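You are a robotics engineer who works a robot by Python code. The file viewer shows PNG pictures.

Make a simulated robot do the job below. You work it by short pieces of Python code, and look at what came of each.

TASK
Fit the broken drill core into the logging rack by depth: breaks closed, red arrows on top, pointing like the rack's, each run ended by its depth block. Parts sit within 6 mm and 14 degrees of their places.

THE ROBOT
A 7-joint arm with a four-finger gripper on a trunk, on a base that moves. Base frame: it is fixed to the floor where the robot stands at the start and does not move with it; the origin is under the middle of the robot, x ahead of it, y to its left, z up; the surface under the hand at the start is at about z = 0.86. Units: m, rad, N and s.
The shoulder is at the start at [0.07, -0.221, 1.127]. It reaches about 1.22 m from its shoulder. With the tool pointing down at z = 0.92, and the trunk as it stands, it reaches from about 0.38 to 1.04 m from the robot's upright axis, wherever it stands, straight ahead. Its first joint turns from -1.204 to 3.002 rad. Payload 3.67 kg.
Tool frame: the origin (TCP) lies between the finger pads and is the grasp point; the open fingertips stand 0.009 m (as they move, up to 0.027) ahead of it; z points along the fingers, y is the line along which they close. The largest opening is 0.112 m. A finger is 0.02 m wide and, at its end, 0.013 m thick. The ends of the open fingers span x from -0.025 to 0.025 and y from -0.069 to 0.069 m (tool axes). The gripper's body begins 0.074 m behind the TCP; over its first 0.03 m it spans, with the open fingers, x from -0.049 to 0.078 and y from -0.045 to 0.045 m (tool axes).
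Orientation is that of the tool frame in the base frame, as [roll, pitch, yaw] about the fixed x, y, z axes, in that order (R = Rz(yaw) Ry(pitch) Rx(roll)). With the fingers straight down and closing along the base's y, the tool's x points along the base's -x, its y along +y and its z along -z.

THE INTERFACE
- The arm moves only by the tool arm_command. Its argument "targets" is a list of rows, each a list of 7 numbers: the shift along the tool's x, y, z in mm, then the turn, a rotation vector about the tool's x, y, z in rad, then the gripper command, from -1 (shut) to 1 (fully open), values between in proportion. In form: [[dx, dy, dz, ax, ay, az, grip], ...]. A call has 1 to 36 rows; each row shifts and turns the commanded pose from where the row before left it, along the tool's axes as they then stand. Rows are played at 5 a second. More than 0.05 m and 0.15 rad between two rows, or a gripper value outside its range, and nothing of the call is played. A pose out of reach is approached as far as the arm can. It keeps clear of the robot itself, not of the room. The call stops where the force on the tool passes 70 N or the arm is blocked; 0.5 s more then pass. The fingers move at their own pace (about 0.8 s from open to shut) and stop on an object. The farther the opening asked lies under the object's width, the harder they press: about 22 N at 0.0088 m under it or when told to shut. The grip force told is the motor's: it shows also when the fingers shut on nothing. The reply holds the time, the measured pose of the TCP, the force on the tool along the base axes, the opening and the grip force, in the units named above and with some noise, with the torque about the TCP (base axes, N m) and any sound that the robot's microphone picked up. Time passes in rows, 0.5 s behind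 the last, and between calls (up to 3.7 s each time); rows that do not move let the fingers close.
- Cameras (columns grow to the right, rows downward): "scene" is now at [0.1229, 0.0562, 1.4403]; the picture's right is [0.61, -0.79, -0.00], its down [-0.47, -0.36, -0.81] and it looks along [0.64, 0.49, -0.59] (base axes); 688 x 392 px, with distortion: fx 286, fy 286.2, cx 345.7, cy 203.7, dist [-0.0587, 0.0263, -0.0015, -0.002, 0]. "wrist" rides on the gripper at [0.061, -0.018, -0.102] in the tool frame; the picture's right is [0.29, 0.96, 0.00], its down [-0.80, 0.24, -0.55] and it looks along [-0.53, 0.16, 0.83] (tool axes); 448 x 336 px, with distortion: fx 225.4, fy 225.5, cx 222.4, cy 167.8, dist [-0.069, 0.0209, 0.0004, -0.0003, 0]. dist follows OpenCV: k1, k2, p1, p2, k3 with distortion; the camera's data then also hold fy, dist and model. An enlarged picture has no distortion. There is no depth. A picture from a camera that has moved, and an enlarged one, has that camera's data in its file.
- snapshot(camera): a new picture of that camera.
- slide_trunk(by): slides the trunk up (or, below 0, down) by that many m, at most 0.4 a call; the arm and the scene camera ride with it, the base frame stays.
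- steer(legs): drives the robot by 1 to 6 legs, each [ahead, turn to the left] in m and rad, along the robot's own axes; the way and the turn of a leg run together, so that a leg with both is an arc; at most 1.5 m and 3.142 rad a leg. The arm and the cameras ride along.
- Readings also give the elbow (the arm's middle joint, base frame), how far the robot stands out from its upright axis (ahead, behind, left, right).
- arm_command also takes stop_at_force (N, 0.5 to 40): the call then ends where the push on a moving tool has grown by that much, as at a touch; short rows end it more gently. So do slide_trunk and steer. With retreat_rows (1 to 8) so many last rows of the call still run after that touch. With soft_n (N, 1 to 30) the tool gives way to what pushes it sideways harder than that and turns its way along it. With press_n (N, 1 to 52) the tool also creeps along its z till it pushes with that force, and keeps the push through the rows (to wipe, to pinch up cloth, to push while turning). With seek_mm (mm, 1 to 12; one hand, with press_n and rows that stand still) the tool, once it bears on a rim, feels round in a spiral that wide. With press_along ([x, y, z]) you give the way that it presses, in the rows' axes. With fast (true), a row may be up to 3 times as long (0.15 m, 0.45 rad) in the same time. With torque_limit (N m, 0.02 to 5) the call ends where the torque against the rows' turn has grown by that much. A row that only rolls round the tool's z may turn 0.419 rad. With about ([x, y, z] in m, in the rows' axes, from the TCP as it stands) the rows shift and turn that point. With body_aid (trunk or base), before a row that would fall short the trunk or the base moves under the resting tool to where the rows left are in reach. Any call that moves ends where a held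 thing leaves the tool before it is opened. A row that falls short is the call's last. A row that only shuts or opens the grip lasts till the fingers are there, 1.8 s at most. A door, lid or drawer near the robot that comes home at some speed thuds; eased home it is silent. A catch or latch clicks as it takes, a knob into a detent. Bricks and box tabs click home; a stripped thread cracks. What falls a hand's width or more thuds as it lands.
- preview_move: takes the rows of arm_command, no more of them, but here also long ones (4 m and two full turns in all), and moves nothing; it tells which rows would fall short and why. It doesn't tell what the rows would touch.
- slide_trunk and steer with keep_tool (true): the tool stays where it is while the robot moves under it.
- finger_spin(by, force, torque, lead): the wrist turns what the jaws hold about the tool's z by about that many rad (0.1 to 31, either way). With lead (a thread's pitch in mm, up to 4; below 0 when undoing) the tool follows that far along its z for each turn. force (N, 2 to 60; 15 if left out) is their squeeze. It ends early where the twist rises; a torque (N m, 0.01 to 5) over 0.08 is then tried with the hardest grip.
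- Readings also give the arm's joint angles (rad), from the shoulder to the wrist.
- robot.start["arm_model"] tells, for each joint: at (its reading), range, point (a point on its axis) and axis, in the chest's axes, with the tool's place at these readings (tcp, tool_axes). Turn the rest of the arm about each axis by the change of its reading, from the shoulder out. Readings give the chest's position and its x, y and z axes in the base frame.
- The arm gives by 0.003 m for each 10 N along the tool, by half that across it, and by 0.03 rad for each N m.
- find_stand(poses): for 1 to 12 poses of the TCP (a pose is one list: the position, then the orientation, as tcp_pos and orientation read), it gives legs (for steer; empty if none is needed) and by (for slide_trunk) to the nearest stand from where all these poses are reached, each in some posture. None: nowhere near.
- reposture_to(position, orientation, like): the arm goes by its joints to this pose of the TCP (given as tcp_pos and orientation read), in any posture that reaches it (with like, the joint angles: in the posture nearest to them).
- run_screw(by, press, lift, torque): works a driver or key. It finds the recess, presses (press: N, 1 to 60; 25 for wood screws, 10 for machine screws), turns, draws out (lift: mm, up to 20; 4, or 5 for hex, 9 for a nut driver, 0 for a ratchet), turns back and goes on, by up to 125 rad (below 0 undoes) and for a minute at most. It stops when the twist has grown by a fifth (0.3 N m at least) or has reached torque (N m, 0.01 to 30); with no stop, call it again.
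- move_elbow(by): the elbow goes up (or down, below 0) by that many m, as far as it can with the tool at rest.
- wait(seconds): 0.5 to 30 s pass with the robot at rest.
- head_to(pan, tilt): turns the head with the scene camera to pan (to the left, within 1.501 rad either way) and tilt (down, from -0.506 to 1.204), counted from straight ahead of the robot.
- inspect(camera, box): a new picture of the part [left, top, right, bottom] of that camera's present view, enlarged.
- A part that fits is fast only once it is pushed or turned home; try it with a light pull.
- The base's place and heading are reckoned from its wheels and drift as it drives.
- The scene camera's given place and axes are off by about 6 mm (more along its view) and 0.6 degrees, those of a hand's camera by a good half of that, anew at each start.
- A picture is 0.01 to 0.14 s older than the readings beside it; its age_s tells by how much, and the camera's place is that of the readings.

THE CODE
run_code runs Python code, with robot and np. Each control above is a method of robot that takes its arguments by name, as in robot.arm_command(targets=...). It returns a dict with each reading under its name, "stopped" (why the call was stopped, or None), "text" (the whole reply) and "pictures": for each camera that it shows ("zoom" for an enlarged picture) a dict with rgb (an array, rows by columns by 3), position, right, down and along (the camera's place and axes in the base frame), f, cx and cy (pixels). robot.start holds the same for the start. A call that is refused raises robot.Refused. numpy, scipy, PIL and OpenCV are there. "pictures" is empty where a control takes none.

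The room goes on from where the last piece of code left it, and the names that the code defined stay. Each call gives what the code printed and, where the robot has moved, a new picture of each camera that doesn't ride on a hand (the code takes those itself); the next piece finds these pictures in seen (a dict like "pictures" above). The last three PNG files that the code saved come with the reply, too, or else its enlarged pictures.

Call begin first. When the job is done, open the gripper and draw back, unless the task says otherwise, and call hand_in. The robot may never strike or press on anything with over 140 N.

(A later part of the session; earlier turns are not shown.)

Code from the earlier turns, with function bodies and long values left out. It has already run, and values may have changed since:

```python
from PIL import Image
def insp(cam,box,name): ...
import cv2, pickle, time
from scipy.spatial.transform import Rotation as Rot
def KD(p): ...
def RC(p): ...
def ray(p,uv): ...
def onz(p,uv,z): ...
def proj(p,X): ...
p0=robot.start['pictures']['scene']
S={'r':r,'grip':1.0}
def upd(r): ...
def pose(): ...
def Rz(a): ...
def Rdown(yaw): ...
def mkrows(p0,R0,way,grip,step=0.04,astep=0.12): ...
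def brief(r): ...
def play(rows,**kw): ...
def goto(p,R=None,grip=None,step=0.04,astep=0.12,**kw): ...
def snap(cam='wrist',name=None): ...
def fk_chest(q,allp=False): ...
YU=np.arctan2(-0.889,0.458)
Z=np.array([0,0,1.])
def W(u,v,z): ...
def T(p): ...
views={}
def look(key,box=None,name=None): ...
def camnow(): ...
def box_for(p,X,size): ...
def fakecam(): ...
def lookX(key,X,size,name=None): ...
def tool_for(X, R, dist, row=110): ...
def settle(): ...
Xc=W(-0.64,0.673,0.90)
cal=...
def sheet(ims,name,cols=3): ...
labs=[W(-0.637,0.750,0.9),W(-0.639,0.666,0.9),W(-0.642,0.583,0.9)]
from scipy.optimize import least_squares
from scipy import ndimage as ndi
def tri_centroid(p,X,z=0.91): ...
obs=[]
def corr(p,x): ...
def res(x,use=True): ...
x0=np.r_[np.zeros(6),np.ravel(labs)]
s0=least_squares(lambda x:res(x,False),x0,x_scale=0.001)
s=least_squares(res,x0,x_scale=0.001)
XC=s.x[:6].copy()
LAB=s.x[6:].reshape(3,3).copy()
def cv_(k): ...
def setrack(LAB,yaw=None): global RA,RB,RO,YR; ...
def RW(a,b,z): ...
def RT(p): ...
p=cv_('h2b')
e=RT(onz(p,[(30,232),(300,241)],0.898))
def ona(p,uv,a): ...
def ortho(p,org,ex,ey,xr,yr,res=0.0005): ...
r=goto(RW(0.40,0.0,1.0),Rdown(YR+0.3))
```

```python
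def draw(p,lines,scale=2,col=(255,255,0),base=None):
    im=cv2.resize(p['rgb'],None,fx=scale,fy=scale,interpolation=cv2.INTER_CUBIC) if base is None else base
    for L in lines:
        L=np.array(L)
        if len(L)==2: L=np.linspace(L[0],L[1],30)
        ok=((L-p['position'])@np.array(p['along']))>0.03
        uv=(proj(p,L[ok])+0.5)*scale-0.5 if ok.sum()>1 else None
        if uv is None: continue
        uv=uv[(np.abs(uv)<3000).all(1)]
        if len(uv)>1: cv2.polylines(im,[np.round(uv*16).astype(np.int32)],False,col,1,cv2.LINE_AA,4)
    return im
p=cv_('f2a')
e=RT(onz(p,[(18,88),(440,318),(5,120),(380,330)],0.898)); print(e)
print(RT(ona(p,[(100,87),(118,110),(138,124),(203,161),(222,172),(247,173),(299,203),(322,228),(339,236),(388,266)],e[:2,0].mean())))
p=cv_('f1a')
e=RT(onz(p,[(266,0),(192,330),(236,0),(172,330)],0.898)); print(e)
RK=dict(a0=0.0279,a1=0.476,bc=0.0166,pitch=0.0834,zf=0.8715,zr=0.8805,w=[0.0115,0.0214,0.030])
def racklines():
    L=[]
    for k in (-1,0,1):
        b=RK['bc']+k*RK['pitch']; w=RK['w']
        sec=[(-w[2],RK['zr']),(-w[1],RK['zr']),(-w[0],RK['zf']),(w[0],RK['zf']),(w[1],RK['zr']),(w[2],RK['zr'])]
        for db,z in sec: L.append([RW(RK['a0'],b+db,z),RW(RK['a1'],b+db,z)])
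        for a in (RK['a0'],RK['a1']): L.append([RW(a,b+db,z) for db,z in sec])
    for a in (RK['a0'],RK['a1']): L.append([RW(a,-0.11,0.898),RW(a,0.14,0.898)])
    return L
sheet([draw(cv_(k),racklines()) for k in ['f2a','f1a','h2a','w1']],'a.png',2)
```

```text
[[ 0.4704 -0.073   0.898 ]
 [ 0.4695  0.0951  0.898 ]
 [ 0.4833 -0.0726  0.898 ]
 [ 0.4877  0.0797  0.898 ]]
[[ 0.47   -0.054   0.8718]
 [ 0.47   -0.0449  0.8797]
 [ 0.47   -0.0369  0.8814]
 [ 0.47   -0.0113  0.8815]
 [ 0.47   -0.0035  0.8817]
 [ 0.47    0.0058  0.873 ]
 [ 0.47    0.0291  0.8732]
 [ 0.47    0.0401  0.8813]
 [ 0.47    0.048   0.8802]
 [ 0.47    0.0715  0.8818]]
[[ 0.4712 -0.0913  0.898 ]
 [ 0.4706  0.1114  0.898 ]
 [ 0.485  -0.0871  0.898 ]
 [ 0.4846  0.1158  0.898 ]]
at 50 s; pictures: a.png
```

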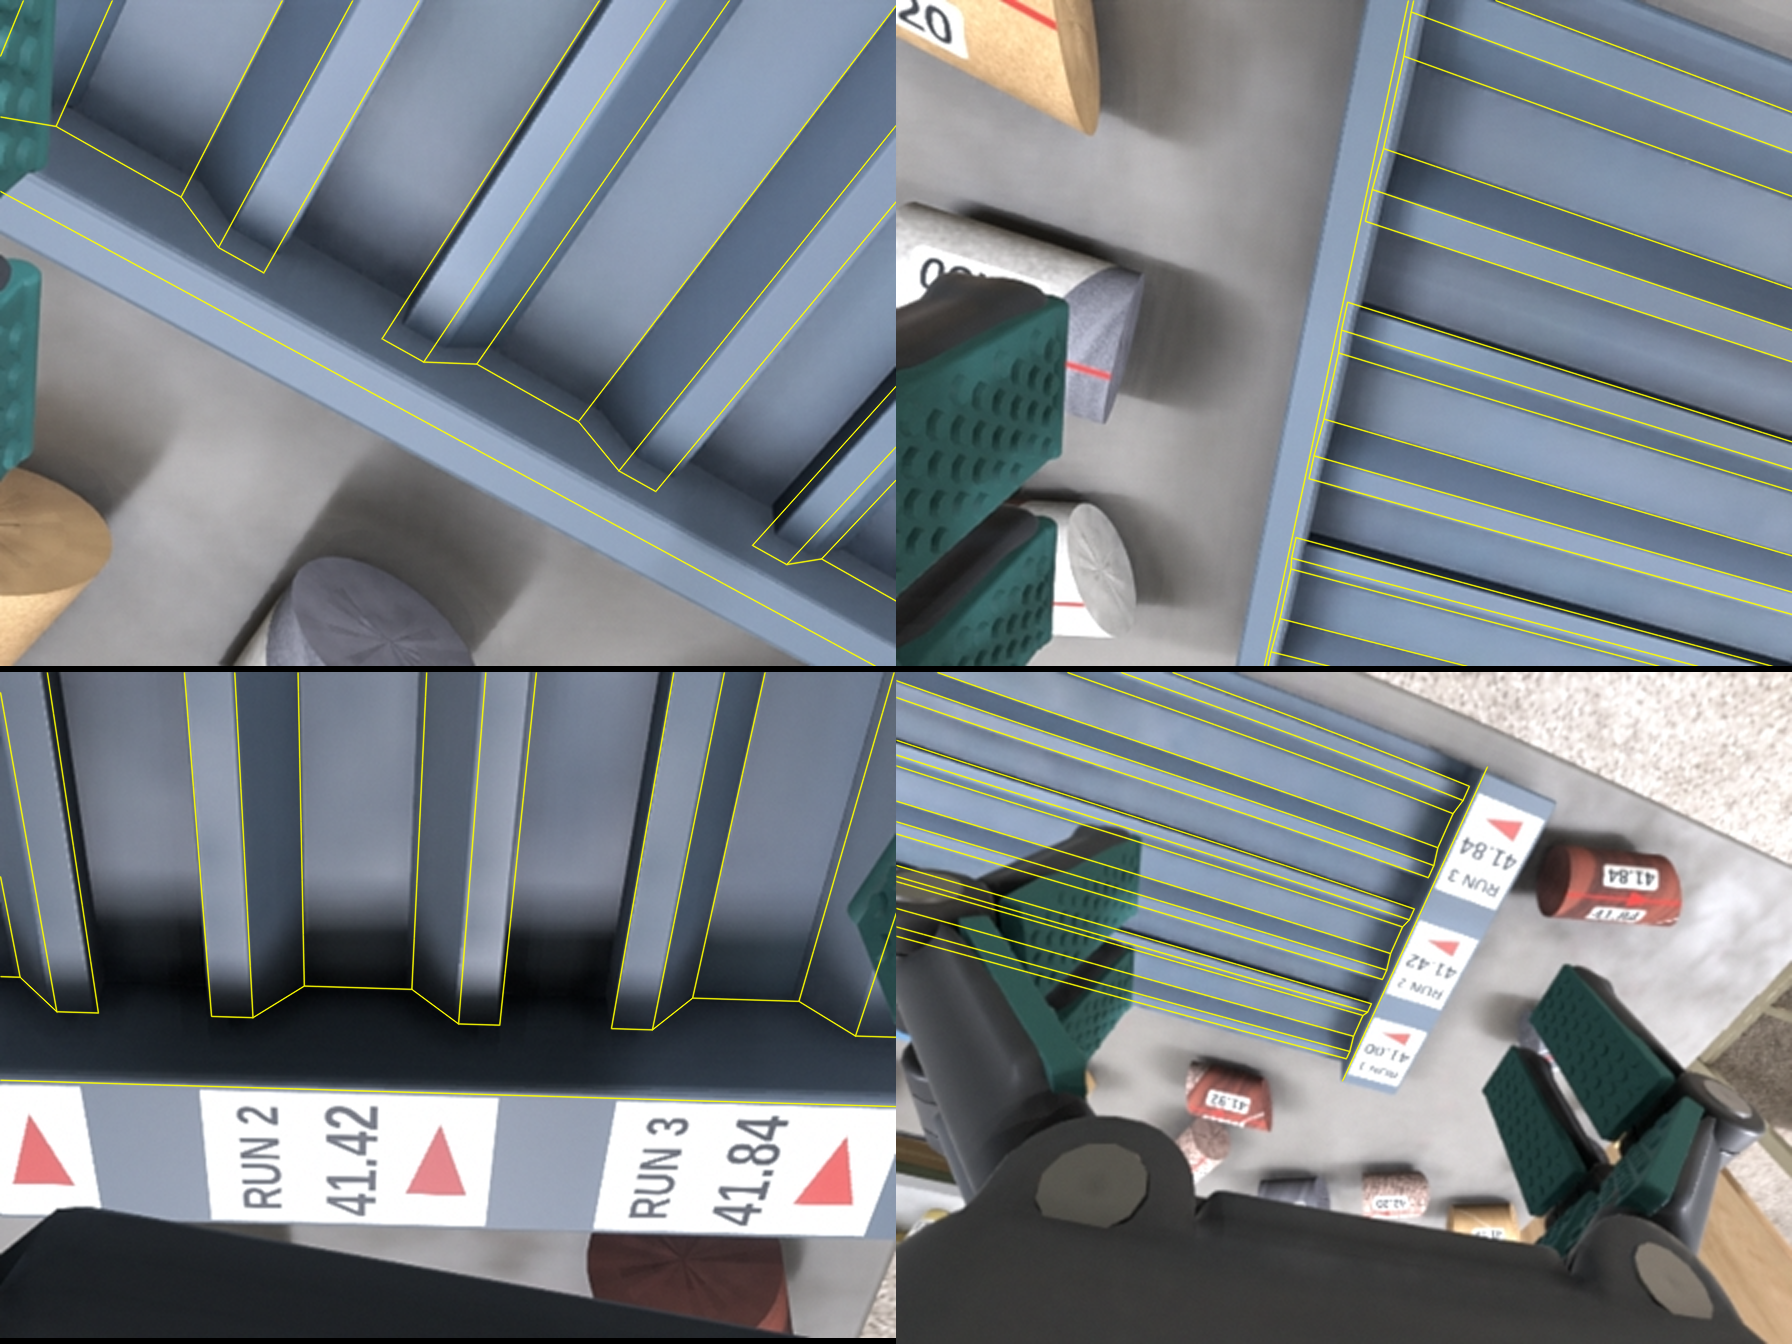

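```python
RK['a1']=0.470; RK['zf']=0.872
def tri(obs):
    A=np.zeros((3,3)); b=np.zeros(3)
    for p,uv in obs:
        v=ray(p,uv)[0]; M=np.eye(3)-np.outer(v,v); A+=M; b+=M@np.array(p['position'])
    return np.linalg.solve(A,b)
ps=seen['scene']
for a_,b_ in [((413,225),(361,217)),((584,258),(501,239)),((437,108),(376,124)),((629,133),(521,135))]:
    print(T(tri([(ps,a_),(p0,b_)])))
print(T(onz(ps,[(413,225),(584,258)],0.86)))
for k,uv in {'41.00':(620,250),'41.63':(643,223),'42.05':(655,283)}.items(): print(k,T(onz(ps,uv,0.885)))
r=goto(W(-0.1,0.62,1.15),Rdown(YU+np.pi/2)); 
p0_,R0_=pose()
print(robot.preview_move(targets=mkrows(p0_,R0_,[(W(0.2,0.62,1.15),R0_),(W(0.53,0.66,1.12),R0_),(W(0.55,0.85,1.10),R0_)],1,0.1))['text'])
```

```text
[-0.0771  0.8394  0.8669]
[0.3507 0.8248 0.8583]
[-0.0625  1.05    1.0993]
[0.3655 0.9886 1.1188]
[[-0.0769  0.8451  0.86  ]
 [ 0.3504  0.8244  0.86  ]]
41.00 [[0.4261 0.8465 0.885 ]]
41.63 [[0.5308 0.9623 0.885 ]]
42.05 [[0.4572 0.7606 0.885 ]]
would fall short: row 2, 3 (row 2: joint 1, 4 at its end (1 is at the shoulder); short by 0.088 m and 0.0 rad; another posture of the arm reaches the last pose; with body_aid the robot looks for a place from which the rows are in reach)
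at 53 s; pictures: scene
```

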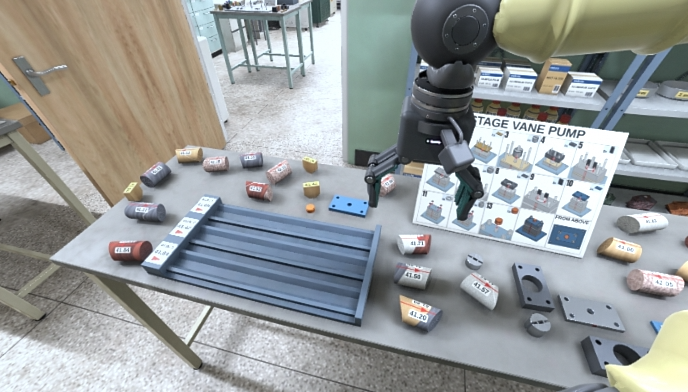

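```python
print(S['r']['joint angles'],S['r']['elbow'])
r=upd(robot.slide_trunk(by=0.18)); brief(r)
def prev(way,step=0.1):
    p0_,R0_=pose()
    t=robot.preview_move(targets=mkrows(p0_,R0_,way,S['grip'],step,0.4))['text']; return t
R=Rdown(YU+np.pi/2)
print(prev([(W(-0.1,0.72,1.2),R),(W(0.2,0.74,1.2),R),(W(0.53,0.75,1.18),R),(W(0.55,0.85,1.10),R)]))
```

```text
[2.887, 1.007, 0.812, 2.445, -0.846, -1.44, 1.649] [0.7384, -0.0459, 1.4096]
t 55.8 p [0.5075, 0.3723, 1.3304] o [3.14, -0.004, -2.665] F [-0.1, 0.3, 0.2] w 0.1122 gf 0.1 stop None
every row is in reach
at 56 s; pictures: scene
```

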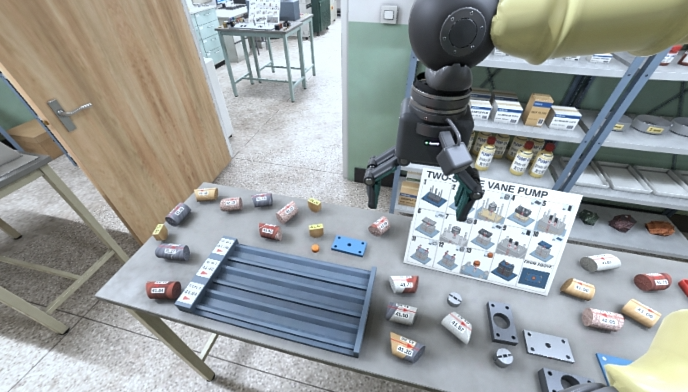

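```python
def gopath(way,grip=None,step=0.04,astep=0.12,**kw):
    p0_,R0_=pose()
    if grip is not None: S['grip']=grip
    return play(mkrows(p0_,R0_,way,S['grip'],step,astep),**kw)
def arm(): print('tcpT',T(pose()[0]),'elbowT',T(S['r']['elbow']),'q',S['r']['joint angles'])
r=gopath([(W(-0.1,0.72,1.2),R),(W(0.2,0.74,1.2),R)]); arm()
r=gopath([(W(0.53,0.75,1.18),R)]); arm()
r=gopath([(W(0.55,0.82,1.10),R)]); arm(); settle()
look('g0',None,'w.png')
r=upd(robot.head_to(pan=-0.8,tilt=0.75))
```

```text
tcpT [0.1996 0.7397 1.202 ] elbowT [0.5506 0.4895 1.2153] q [2.222, 1.92, 1.374, 2.377, -1.41, -2.016, 1.038]
tcpT [0.5334 0.7512 1.1786] elbowT [0.5811 0.2724 1.3254] q [1.564, 2.281, 1.756, 1.953, -1.508, -1.733, 0.199]
tcpT [0.5422 0.8163 1.1044] elbowT [0.585  0.3245 1.3184] q [1.548, 2.182, 1.649, 1.876, -1.564, -1.618, 0.216]
at 65 s; pictures: scene, w.png
```

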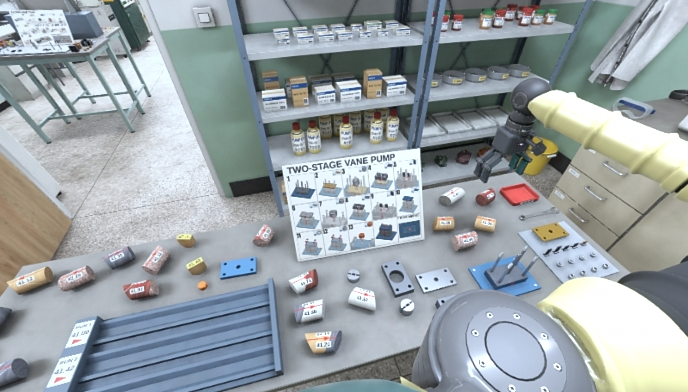

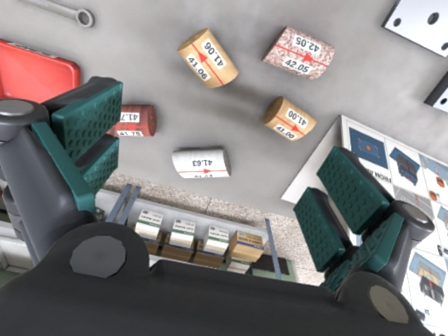

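```python
arm()
r=upd(robot.move_elbow(by=0.25)); print(r['text'][:300]); arm()
p=cv_('g0')
est={}
for k,uv in {'41.06':(208,58),'42.05':(299,53),'41.00':(290,119),'41.63':(201,163),'41.78':(128,121)}.items():
    est[k]=onz(p,uv,0.885)[0]; print(k,T(est[k]))
```

```text
tcpT [0.5425 0.8173 1.104 ] elbowT [0.5824 0.3276 1.3166] q [1.548, 2.178, 1.644, 1.861, -1.562, -1.614, 0.206]
time_s: 68.4
tcp_pos: [0.9732, -0.1075, 1.1054]
orientation: [3.141, 0.001, -2.667]
contact_force: [-0.1, 0.4, 0.6]
torque: [-0.02, 0.01, 0.0]
width: 0.1122
gripper_force: 0.1
joint angles: [0.63, 2.292, 1.892, 1.847, -1.089, -1.018, 0.045]
elbow: [0.578, -0.2701, 1.5713]
trunk travel left (down, up
tcpT [0.5413 0.8159 1.1054] elbowT [0.5048 0.3901 1.5713] q [0.63, 2.292, 1.892, 1.847, -1.089, -1.018, 0.045]
41.06 [0.5683 0.7998 0.885 ]
42.05 [0.4587 0.7582 0.885 ]
41.00 [0.4297 0.8434 0.885 ]
41.63 [0.5366 0.9593 0.885 ]
41.78 [0.6612 0.9196 0.885 ]
at 68 s; pictures: scene
```

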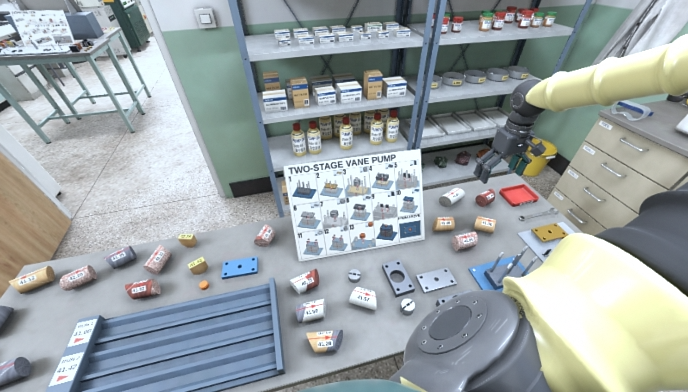

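```python
def still(n=2): return upd(robot.arm_command(targets=[[0,0,0,0,0,0,float(S['grip'])]]*n))
def perr(p,R):
    p0_,R0_=pose(); return np.linalg.norm(p-p0_),np.linalg.norm(Rot.from_matrix(R0_.T@R).as_rotvec())
def gofine(p,R=None,grip=None,tol=0.0012,atol=0.008,n=3,**kw):
    p=np.array(p,float)
    if R is None: R=pose()[1]
    r=goto(p,R,grip,**kw)
    if r['stopped']: return r
    for i in range(n):
        r=still(1)
        e,a=perr(p,R)
        if e<tol and a<atol: break
        if e>0.03: print('far off',e,a); break
        r=goto(p,R)
        if r['stopped']: break
    return r
GM=np.zeros((336,448),np.uint8)
cv2.fillPoly(GM,[np.array([(0,98),(45,100),(92,76),(112,76),(124,82),(123,120),(120,140),(120,165),(97,195),(97,220),(125,222),(145,238),(152,262),(160,258),(322,284),(322,272),(312,268),(292,208),(308,186),(322,188),(315,175),(332,146),(352,150),(392,197),(412,200),(432,215),(436,232),(412,250),(405,270),(402,290),(448,335),(0,336)],np.int32)],1)
GM=cv2.dilate(GM,np.ones((7,7),np.uint8))
def rawcam(p):
    q=dict(p); q.update(f=225.4,fy=225.5,cx=222.4,cy=167.8,dist=np.array([-0.069,0.0209,0.0004,-0.0003,0])); return q
def free(p,X):
    X=np.array(X).reshape(-1,3)
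    uv=proj(rawcam(p),X); front=(X-p['position'])@np.array(p['along'])>0.03
    ok=(uv[:,0]>1)&(uv[:,0]<446)&(uv[:,1]>1)&(uv[:,1]<334)&front
    i=np.clip(np.round(uv).astype(int),0,[447,335])
    return ok&(GM[i[:,1],i[:,0]]==0)
PV={}
cnt=[0]
def survey(names,size=0.105,thr=0.8):
    fc=corr(fakecam(),XC); got=[]
    for k in names:
        X=est[k]; ring=X+0.035*np.array([[np.cos(t),np.sin(t),0] for t in np.linspace(0,6.28,12,endpoint=False)]+[[0,0,0.6]])
        if free(fc,ring).mean()>=thr:
            cnt[0]+=1; key=f'{k}_{cnt[0]}'
            look(key,box_for(fc,X,size)); PV.setdefault(k,[]).append(key); got.append(k)
    return got
G1=['41.00','41.06','42.05','41.63','41.78']
for (u,v,z,yaw) in [(0.55,0.80,1.10,np.pi/2),(0.48,0.76,1.08,np.pi/2-0.29),(0.62,0.92,1.08,np.pi/2),(0.60,0.93,1.10,np.pi-0.29),(0.53,0.82,1.08,np.pi-0.29)]:
    r=goto(W(u,v,z),Rdown(YU+yaw)); settle(); arm(); print(survey(G1))
    if r['stopped']: break
sheet([views[x]['rgb'] for k in G1 for x in PV[k]],'a.png',4)
print({k:len(v) for k,v in PV.items()})
```

```text
tcpT [0.556  0.8015 1.0964] elbowT [0.5096 0.375  1.5704] q [0.649, 2.306, 1.845, 1.85, -1.089, -0.998, 0.016]
['41.00', '41.06', '42.05', '41.63']
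tcpT [0.4791 0.7601 1.0794] elbowT [0.4927 0.384  1.6011] q [0.569, 2.347, 1.845, 2.021, -1.105, -0.866, 0.414]
['41.00', '41.06', '42.05', '41.63']
tcpT [0.6384 0.923  1.0815] elbowT [0.5204 0.4462 1.5346] q [0.588, 2.155, 1.981, 1.58, -1.107, -1.101, -0.009]
['41.00', '41.63', '41.78']
tcpT [0.5801 0.9253 1.1009] elbowT [0.5389 0.439  1.4881] q [0.763, 2.096, 1.998, 1.63, -1.227, -1.255, -1.211]
['41.00', '41.06', '41.63']
tcpT [0.5389 0.826  1.0709] elbowT [0.5401 0.3837 1.5117] q [0.794, 2.208, 1.819, 1.826, -1.22, -1.08, -1.164]
['41.00', '41.06', '42.05']
{'41.00': 5, '41.06': 4, '42.05': 3, '41.63': 4, '41.78': 1}
at 80 s; pictures: scene, a.png
```

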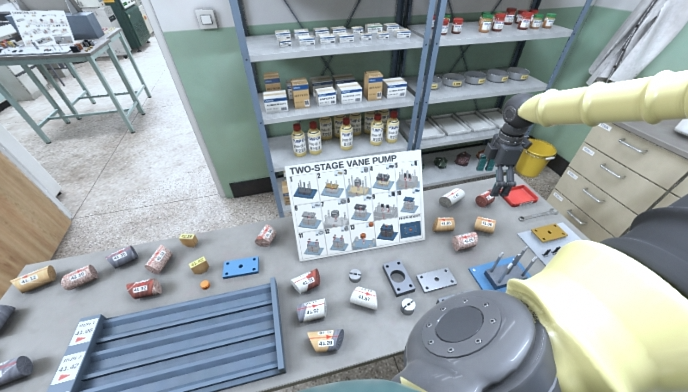

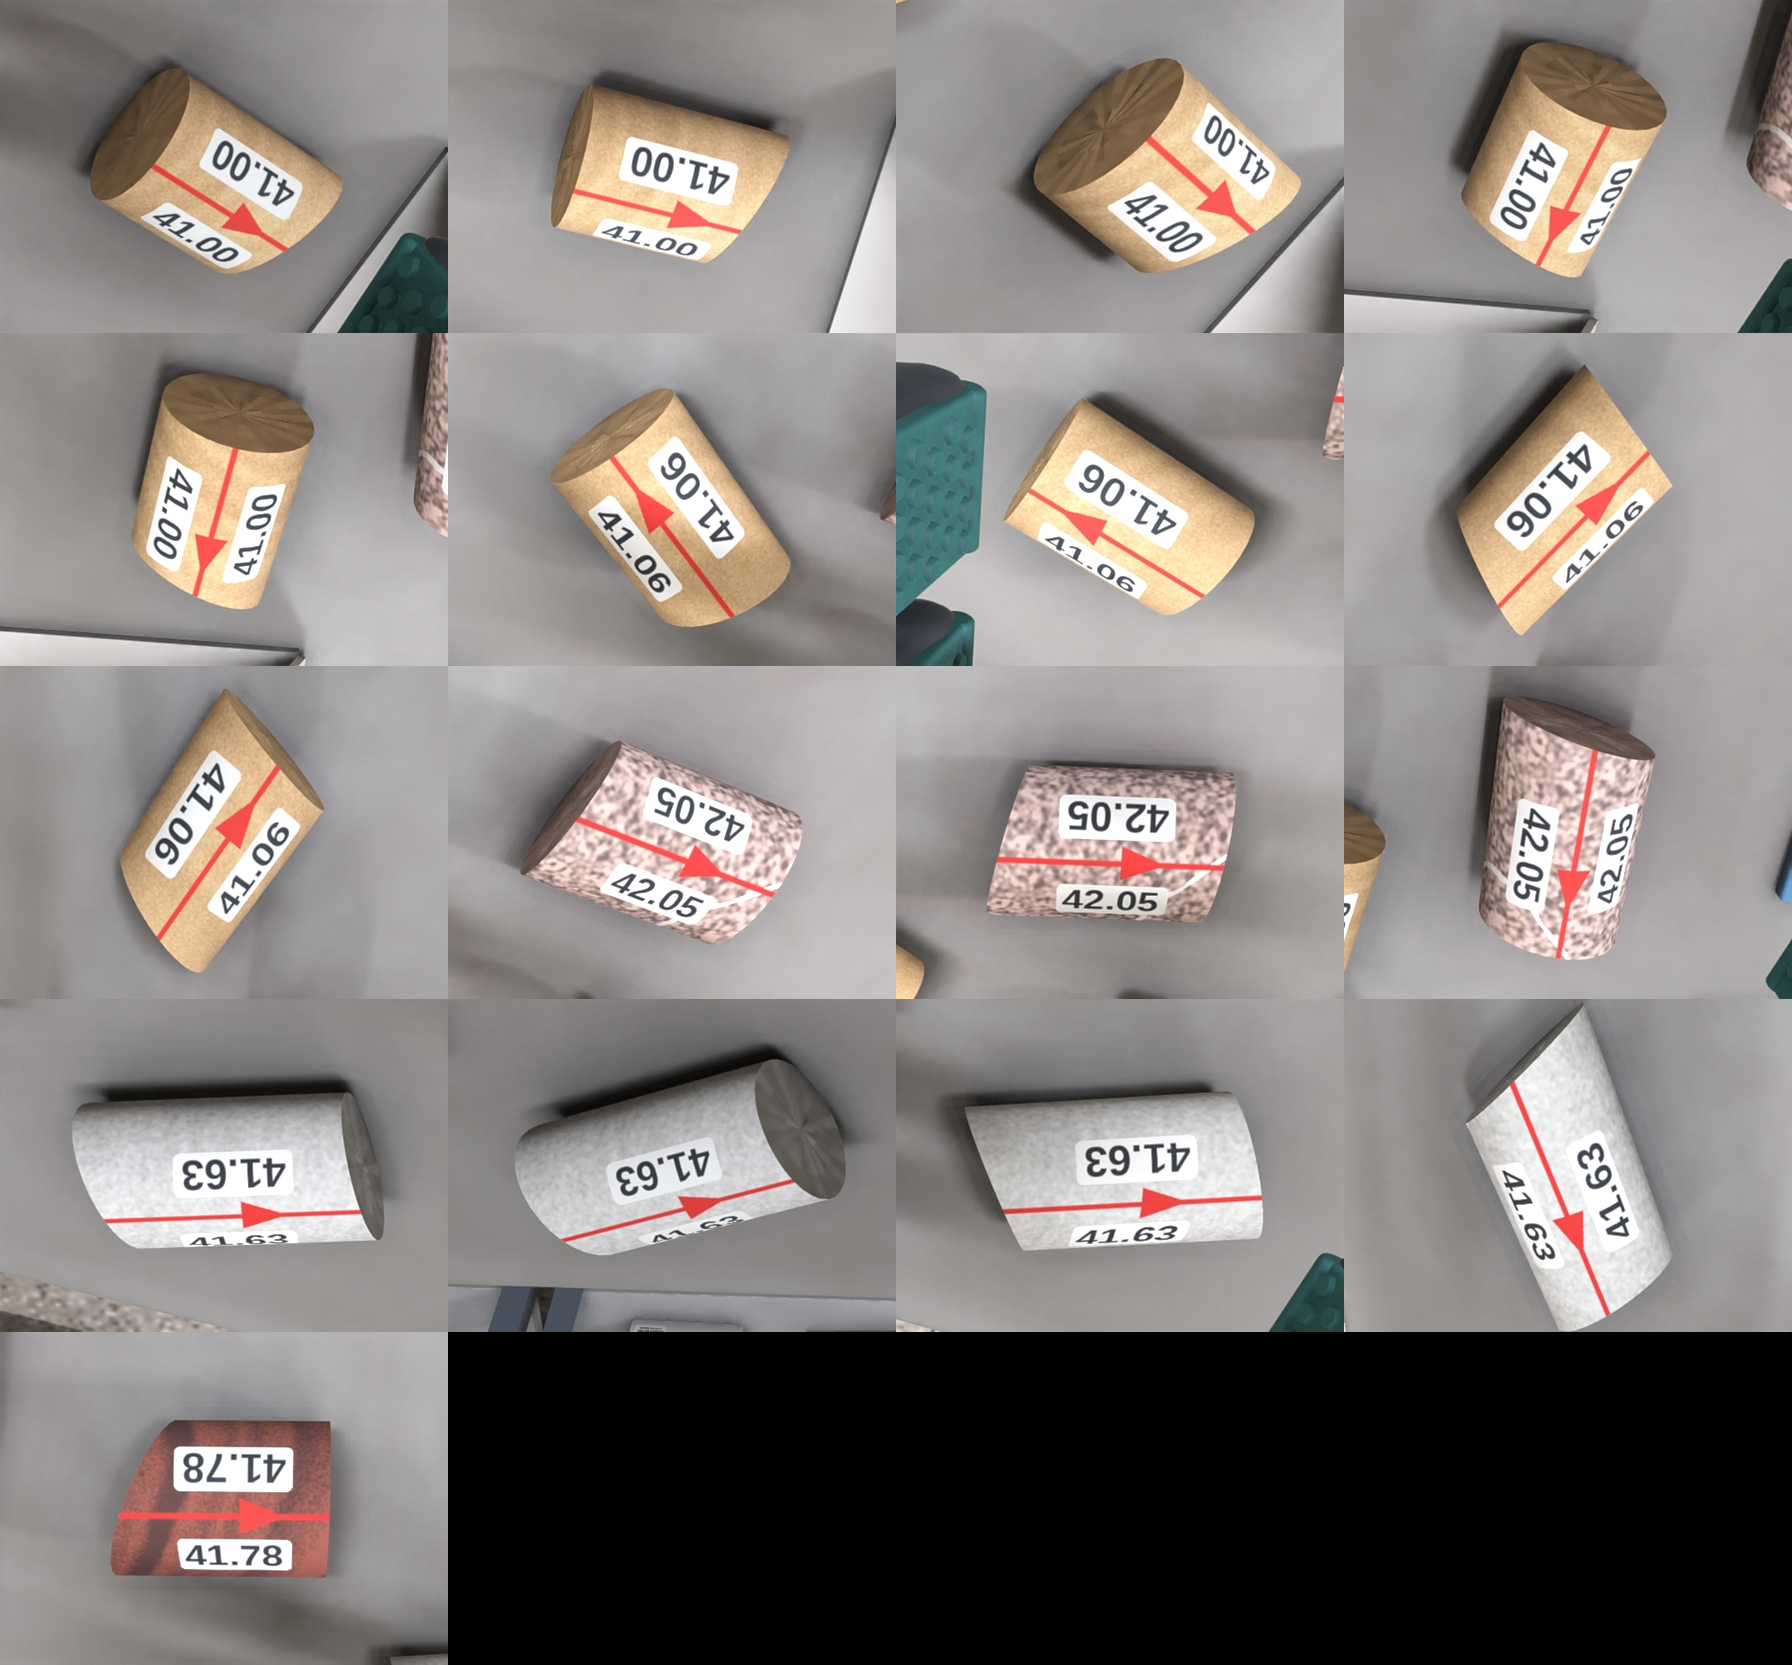

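```python
r=goto(W(0.64,0.84,1.09),Rdown(YU+np.pi/2+0.3)); print(r['text']); arm()
for i in range(3):
    r=settle(); print(T(r['tcp_pos']),r['orientation'],r['chest position'],r['robot x, y, heading'])
print(survey(['41.78','41.63']))
```

```text
time_s: 83.5
tcp_pos: [1.0312, -0.1792, 1.0991]
orientation: [-3.14, -0.001, -2.368]
contact_force: [0.3, -1.4, 0.0]
torque: [0.02, 0.02, -0.03]
width: 0.1122
gripper_force: 0.0
joint angles: [0.661, 2.262, 1.845, 1.686, -1.063, -1.061, -0.394]
elbow: [0.5862, -0.282, 1.5582]
joints allow a turn about the tool's z of: [4.887, -2.618]
trunk travel left (down, up): [-0.757, 0.083]
robot x, y, heading: [0.0995, 0.1575, 0.998]
stands out: [0.287, 0.28, 0.301, 1.045]
chest position: [0.1323, 0.1386, 1.3111]
chest axes: [[0.5416, 0.8406, 0.0], [-0.8403, 0.5414, 0.0282], [0.0238, -0.0153, 0.9996]]
head pan, tilt: [-0.799, 0.75]
tcpT [0.6316 0.8346 1.0991] elbowT [0.5192 0.392  1.5582] q [0.661, 2.262, 1.845, 1.686, -1.063, -1.061, -0.394]
[0.6319 0.8348 1.0986] [-3.14, -0.001, -2.368] [0.1328, 0.1388, 1.3113] [0.0995, 0.1575, 0.998]
[0.6318 0.8345 1.099 ] [-3.14, -0.001, -2.368] [0.1327, 0.1389, 1.3113] [0.0995, 0.1575, 0.998]
[0.6319 0.8346 1.099 ] [-3.14, -0.001, -2.368] [0.1326, 0.1389, 1.3113] [0.0995, 0.1575, 0.998]
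['41.78', '41.63']
at 85 s; pictures: scene, 154_zoom.png, 155_zoom.png
```

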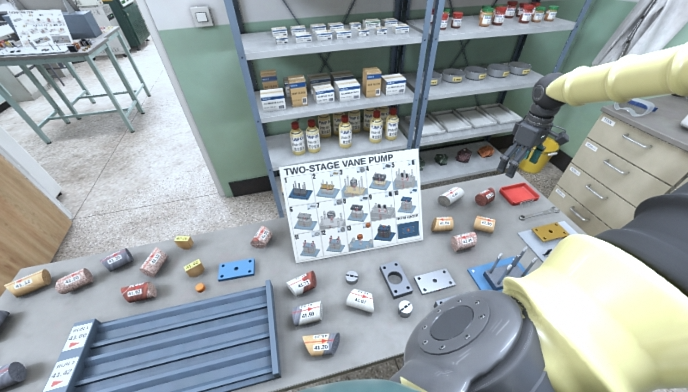

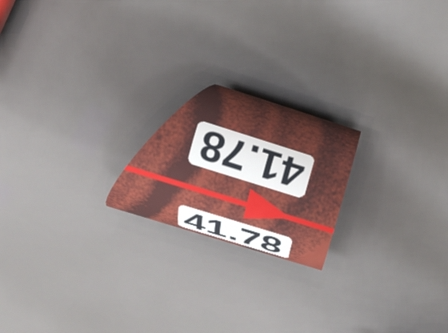

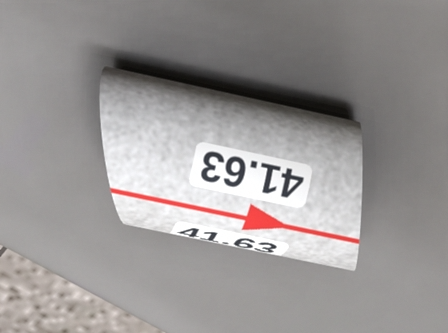

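```python
def tilt(): 
    r=S['r']; print('chest',r['chest position'],r['chest axes'][2],r['robot x, y, heading'])
R=Rdown(YU+np.pi/2)
r=goto(W(0.50,0.72,1.17),R,step=0.02); settle(); arm(); tilt()
print(prev([(W(0.3,0.70,1.17),R)]))
r=goto(W(0.36,0.70,1.17),R,step=0.02); settle(); arm(); tilt()
```

```text
tcpT [0.4979 0.7189 1.1694] elbowT [0.4644 0.3062 1.6394] q [0.627, 2.52, 1.876, 2.056, -1.002, -0.986, 0.003]
chest [0.1068, 0.1563, 1.3101] [0.0039, -0.0025, 1.0] [0.0995, 0.1576, 0.998]
every row is in reach
tcpT [0.3613 0.7023 1.1685] elbowT [0.5135 0.2815 1.5603] q [0.862, 2.431, 1.991, 2.288, -1.211, -1.18, 0.424]
chest [0.1032, 0.1586, 1.3086] [0.0005, -0.0003, 1.0] [0.0995, 0.1576, 0.998]
at 92 s; pictures: scene
```

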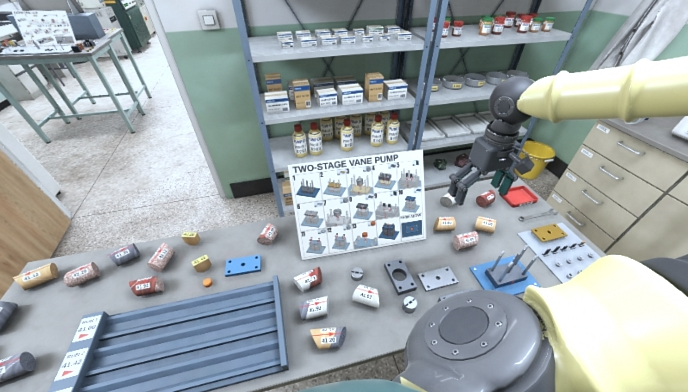

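```python
r=upd(robot.steer(legs=[[0,-1.0]],keep_tool=True)); brief(r); arm(); tilt()
r=goto([0.66,-0.02,1.2],Rdown(0.0)); arm(); print(r['stands out'])
r=upd(robot.head_to(pan=-0.1,tilt=0.75))
```

```text
t 104.1 p [0.7909, -0.0022, 1.1687] o [3.137, -0.004, -2.671] F [0.3, 0.4, 1.2] w 0.1122 gf 0.0 stop None
tcpT [0.3642 0.7021 1.1687] elbowT [0.5984 0.3283 1.1957] q [1.239, 0.71, 2.164, 1.937, -1.681, -2.002, 0.653]
chest [0.1037, 0.1591, 1.3097] [0.0004, -0.0004, 1.0] [0.1063, 0.1611, -0.004]
tcpT [0.3193 0.5761 1.1989] elbowT [0.6424 0.2382 1.3224] q [1.545, 0.942, 1.845, 2.25, -1.422, -1.775, 1.314]
[0.609, 0.28, 0.3, 0.707]
at 107 s; pictures: scene
```

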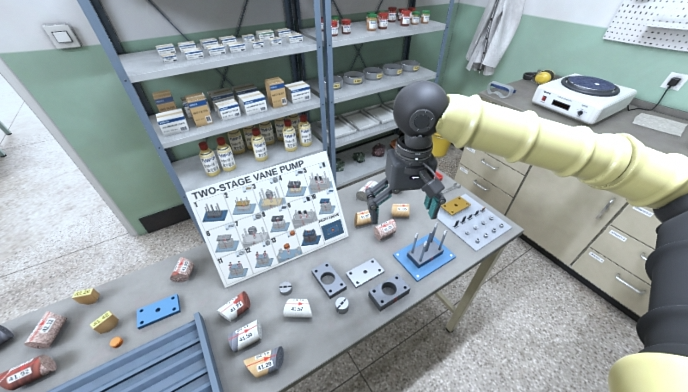

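```python
r=upd(robot.move_elbow(by=0.45)); arm(); print(r['stands out']); tilt()
r=upd(robot.steer(legs=[[0,-1.09],[0.21,0],[0,1.35]])); brief(r); arm(); tilt(); print(T([*r['robot x, y, heading'][:2],0]))
```

```text
Traceback (most recent call last):
  File "code25", line 1, in <module>
    r=upd(robot.move_elbow(by=0.45)); arm(); print(r['stands out']); tilt()
          ~~~~~~~~~~~~~~~~^^^^^^^^^
Refused: 0.45 is not a number from -0.4 to 0.4
at 107 s; pictures: none, as the robot has not moved
```

```python
r=upd(robot.move_elbow(by=0.39)); arm(); print(r['stands out']); tilt()
r=upd(robot.steer(legs=[[0,-1.09],[0.21,0],[0,1.35]])); brief(r); arm(); tilt(); print(T([*r['robot x, y, heading'][:2],0]))
```

```text
tcpT [0.3187 0.5759 1.2002] elbowT [0.6455 0.2353 1.3266] q [1.545, 0.948, 1.822, 2.255, -1.436, -1.758, 1.312]
[0.608, 0.28, 0.3, 0.708]
chest [0.1033, 0.1593, 1.3278] [0.0002, -0.0005, 1.0] [0.1063, 0.1611, -0.004]
t 118.8 p [0.7813, -0.0618, 1.2005] o [3.141, 0.001, -2.887] F [0.2, 0.1, 0.8] w 0.1122 gf 0.1 stop None
tcpT [0.4128 0.6662 1.2005] elbowT [0.8111 0.4177 1.3314] q [1.55, 0.949, 1.817, 2.255, -1.435, -1.754, 1.312]
chest [0.1982, -0.0273, 1.3277] [0.0001, -0.0008, 1.0] [0.198, -0.0253, 0.249]
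[0.1132 0.1644 0.    ]
at 119 s; pictures: scene
```

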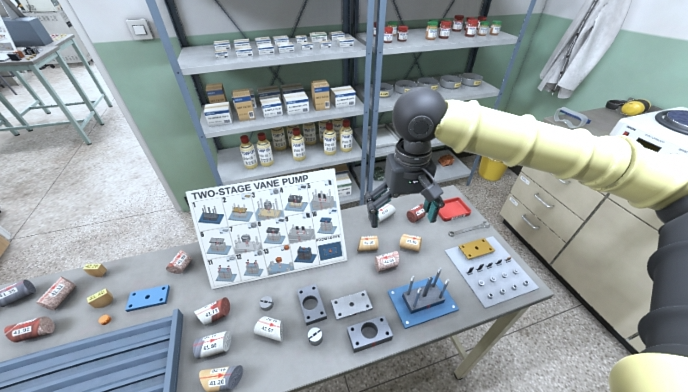

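```python
def eul(R): return [float(x) for x in Rot.from_matrix(R).as_euler('xyz')]
QUP=[2.5,-0.05,0.06,1.8,0.05,-0.8,0.05]
r=upd(robot.reposture_to(position=[float(x) for x in W(0.5,0.72,1.2)],orientation=eul(Rdown(0.25)),like=QUP)); brief(r); arm(); tilt(); print(r['stands out'])
r=upd(robot.slide_trunk(by=-0.1)); settle(); arm(); tilt()
```

```text
t 125.2 p [0.8708, -0.1143, 1.1991] o [3.138, -0.001, -2.893] F [0.3, 1.1, -0.6] w 0.1122 gf 0.2 stop None
tcpT [0.5004 0.7218 1.1991] elbowT [0.3697 0.4307 1.7845] q [2.716, -0.07, -0.106, 2.087, 0.182, -0.644, -0.216]
chest [0.2005, -0.0268, 1.327] [0.0003, -0.0002, 1.0] [0.198, -0.0253, 0.249]
[0.692, 0.28, 0.3, 0.328]
tcpT [0.4994 0.7194 1.1014] elbowT [0.3697 0.4299 1.6883] q [2.716, -0.068, -0.105, 2.089, 0.176, -0.641, -0.211]
chest [0.2002, -0.0271, 1.2282] [0.0002, -0.0002, 1.0] [0.198, -0.0253, 0.249]
at 128 s; pictures: scene
```

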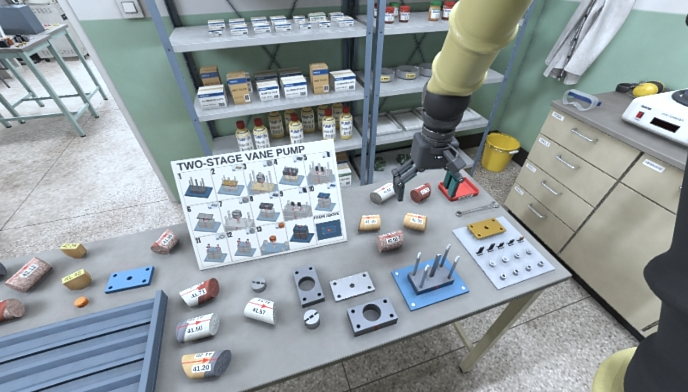

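```python
PV_old=PV; PV={}
for (u,v,z,yaw) in [(0.48,0.76,1.08,np.pi/2-0.29),(0.58,0.80,1.09,np.pi/2),(0.66,0.88,1.08,np.pi/2),(0.58,0.94,1.08,np.pi/2),(0.66,0.88,1.10,np.pi-0.29),(0.53,0.82,1.08,np.pi-0.29),(0.56,0.88,1.10,0.5)]:
    r=goto(W(u,v,z),Rdown(YU+yaw)); settle(); arm(); tilt(); print(survey(G1,0.115))
    if r['stopped']: break
print({k:len(v) for k,v in PV.items()})
sheet([views[x]['rgb'][::2,::2] for k in G1 for x in PV[k]],'a.png',6)
```

```text
tcpT [0.4812 0.7602 1.0778] elbowT [0.3541 0.4685 1.6635] q [2.639, -0.113, -0.079, 2.014, 0.223, -0.639, -0.133]
chest [0.2003, -0.0271, 1.2281] [0.0003, -0.0002, 1.0] [0.198, -0.0253, 0.249]
['41.00', '41.06', '42.05', '41.63']
tcpT [0.5801 0.8024 1.0901] elbowT [0.447  0.4796 1.6474] q [2.567, 0.051, -0.126, 1.836, 0.038, -0.731, -0.393]
chest [0.2004, -0.0273, 1.2281] [0.0004, -0.0003, 1.0] [0.198, -0.0253, 0.249]
['41.00', '41.06', '42.05', '41.63', '41.78']
tcpT [0.6622 0.879  1.0799] elbowT [0.4971 0.5285 1.588 ] q [2.412, 0.126, -0.15, 1.546, 0.009, -0.857, -0.433]
chest [0.2002, -0.0271, 1.2282] [0.0002, -0.0002, 1.0] [0.198, -0.0253, 0.249]
['41.00', '41.06', '41.63', '41.78']
tcpT [0.5775 0.9409 1.0795] elbowT [0.4445 0.5619 1.5704] q [2.36, 0.014, -0.089, 1.457, 0.066, -0.906, -0.344]
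chest [0.1997, -0.027, 1.2264] [0.0003, -0.0002, 1.0] [0.198, -0.0253, 0.249]
['41.00', '41.63', '41.78']
tcpT [0.6583 0.8784 1.101 ] elbowT [0.5893 0.4772 1.58  ] q [2.449, 0.342, 0.093, 1.546, -0.408, -0.929, -1.405]
chest [0.1999, -0.0272, 1.2264] [0.0004, -0.0004, 1.0] [0.198, -0.0253, 0.249]
['41.00', '41.06', '41.63', '41.78']
tcpT [0.5307 0.8199 1.0805] elbowT [0.5284 0.464  1.6262] q [2.545, 0.229, 0.126, 1.833, -0.372, -0.759, -1.253]
chest [0.1996, -0.0271, 1.2262] [0.0003, -0.0004, 1.0] [0.198, -0.0253, 0.249]
['41.00', '41.06', '42.05']
tcpT [0.5601 0.8806 1.1004] elbowT [0.3328 0.5562 1.5937] q [2.435, -0.211, -0.319, 1.639, 0.464, -0.909, 0.424]
chest [0.1995, -0.0279, 1.2279] [0.0003, -0.0003, 1.0] [0.198, -0.0253, 0.249]
['41.06', '41.63', '41.78']
{'41.00': 6, '41.06': 6, '42.05': 3, '41.63': 6, '41.78': 5}
at 147 s; pictures: scene, a.png
```

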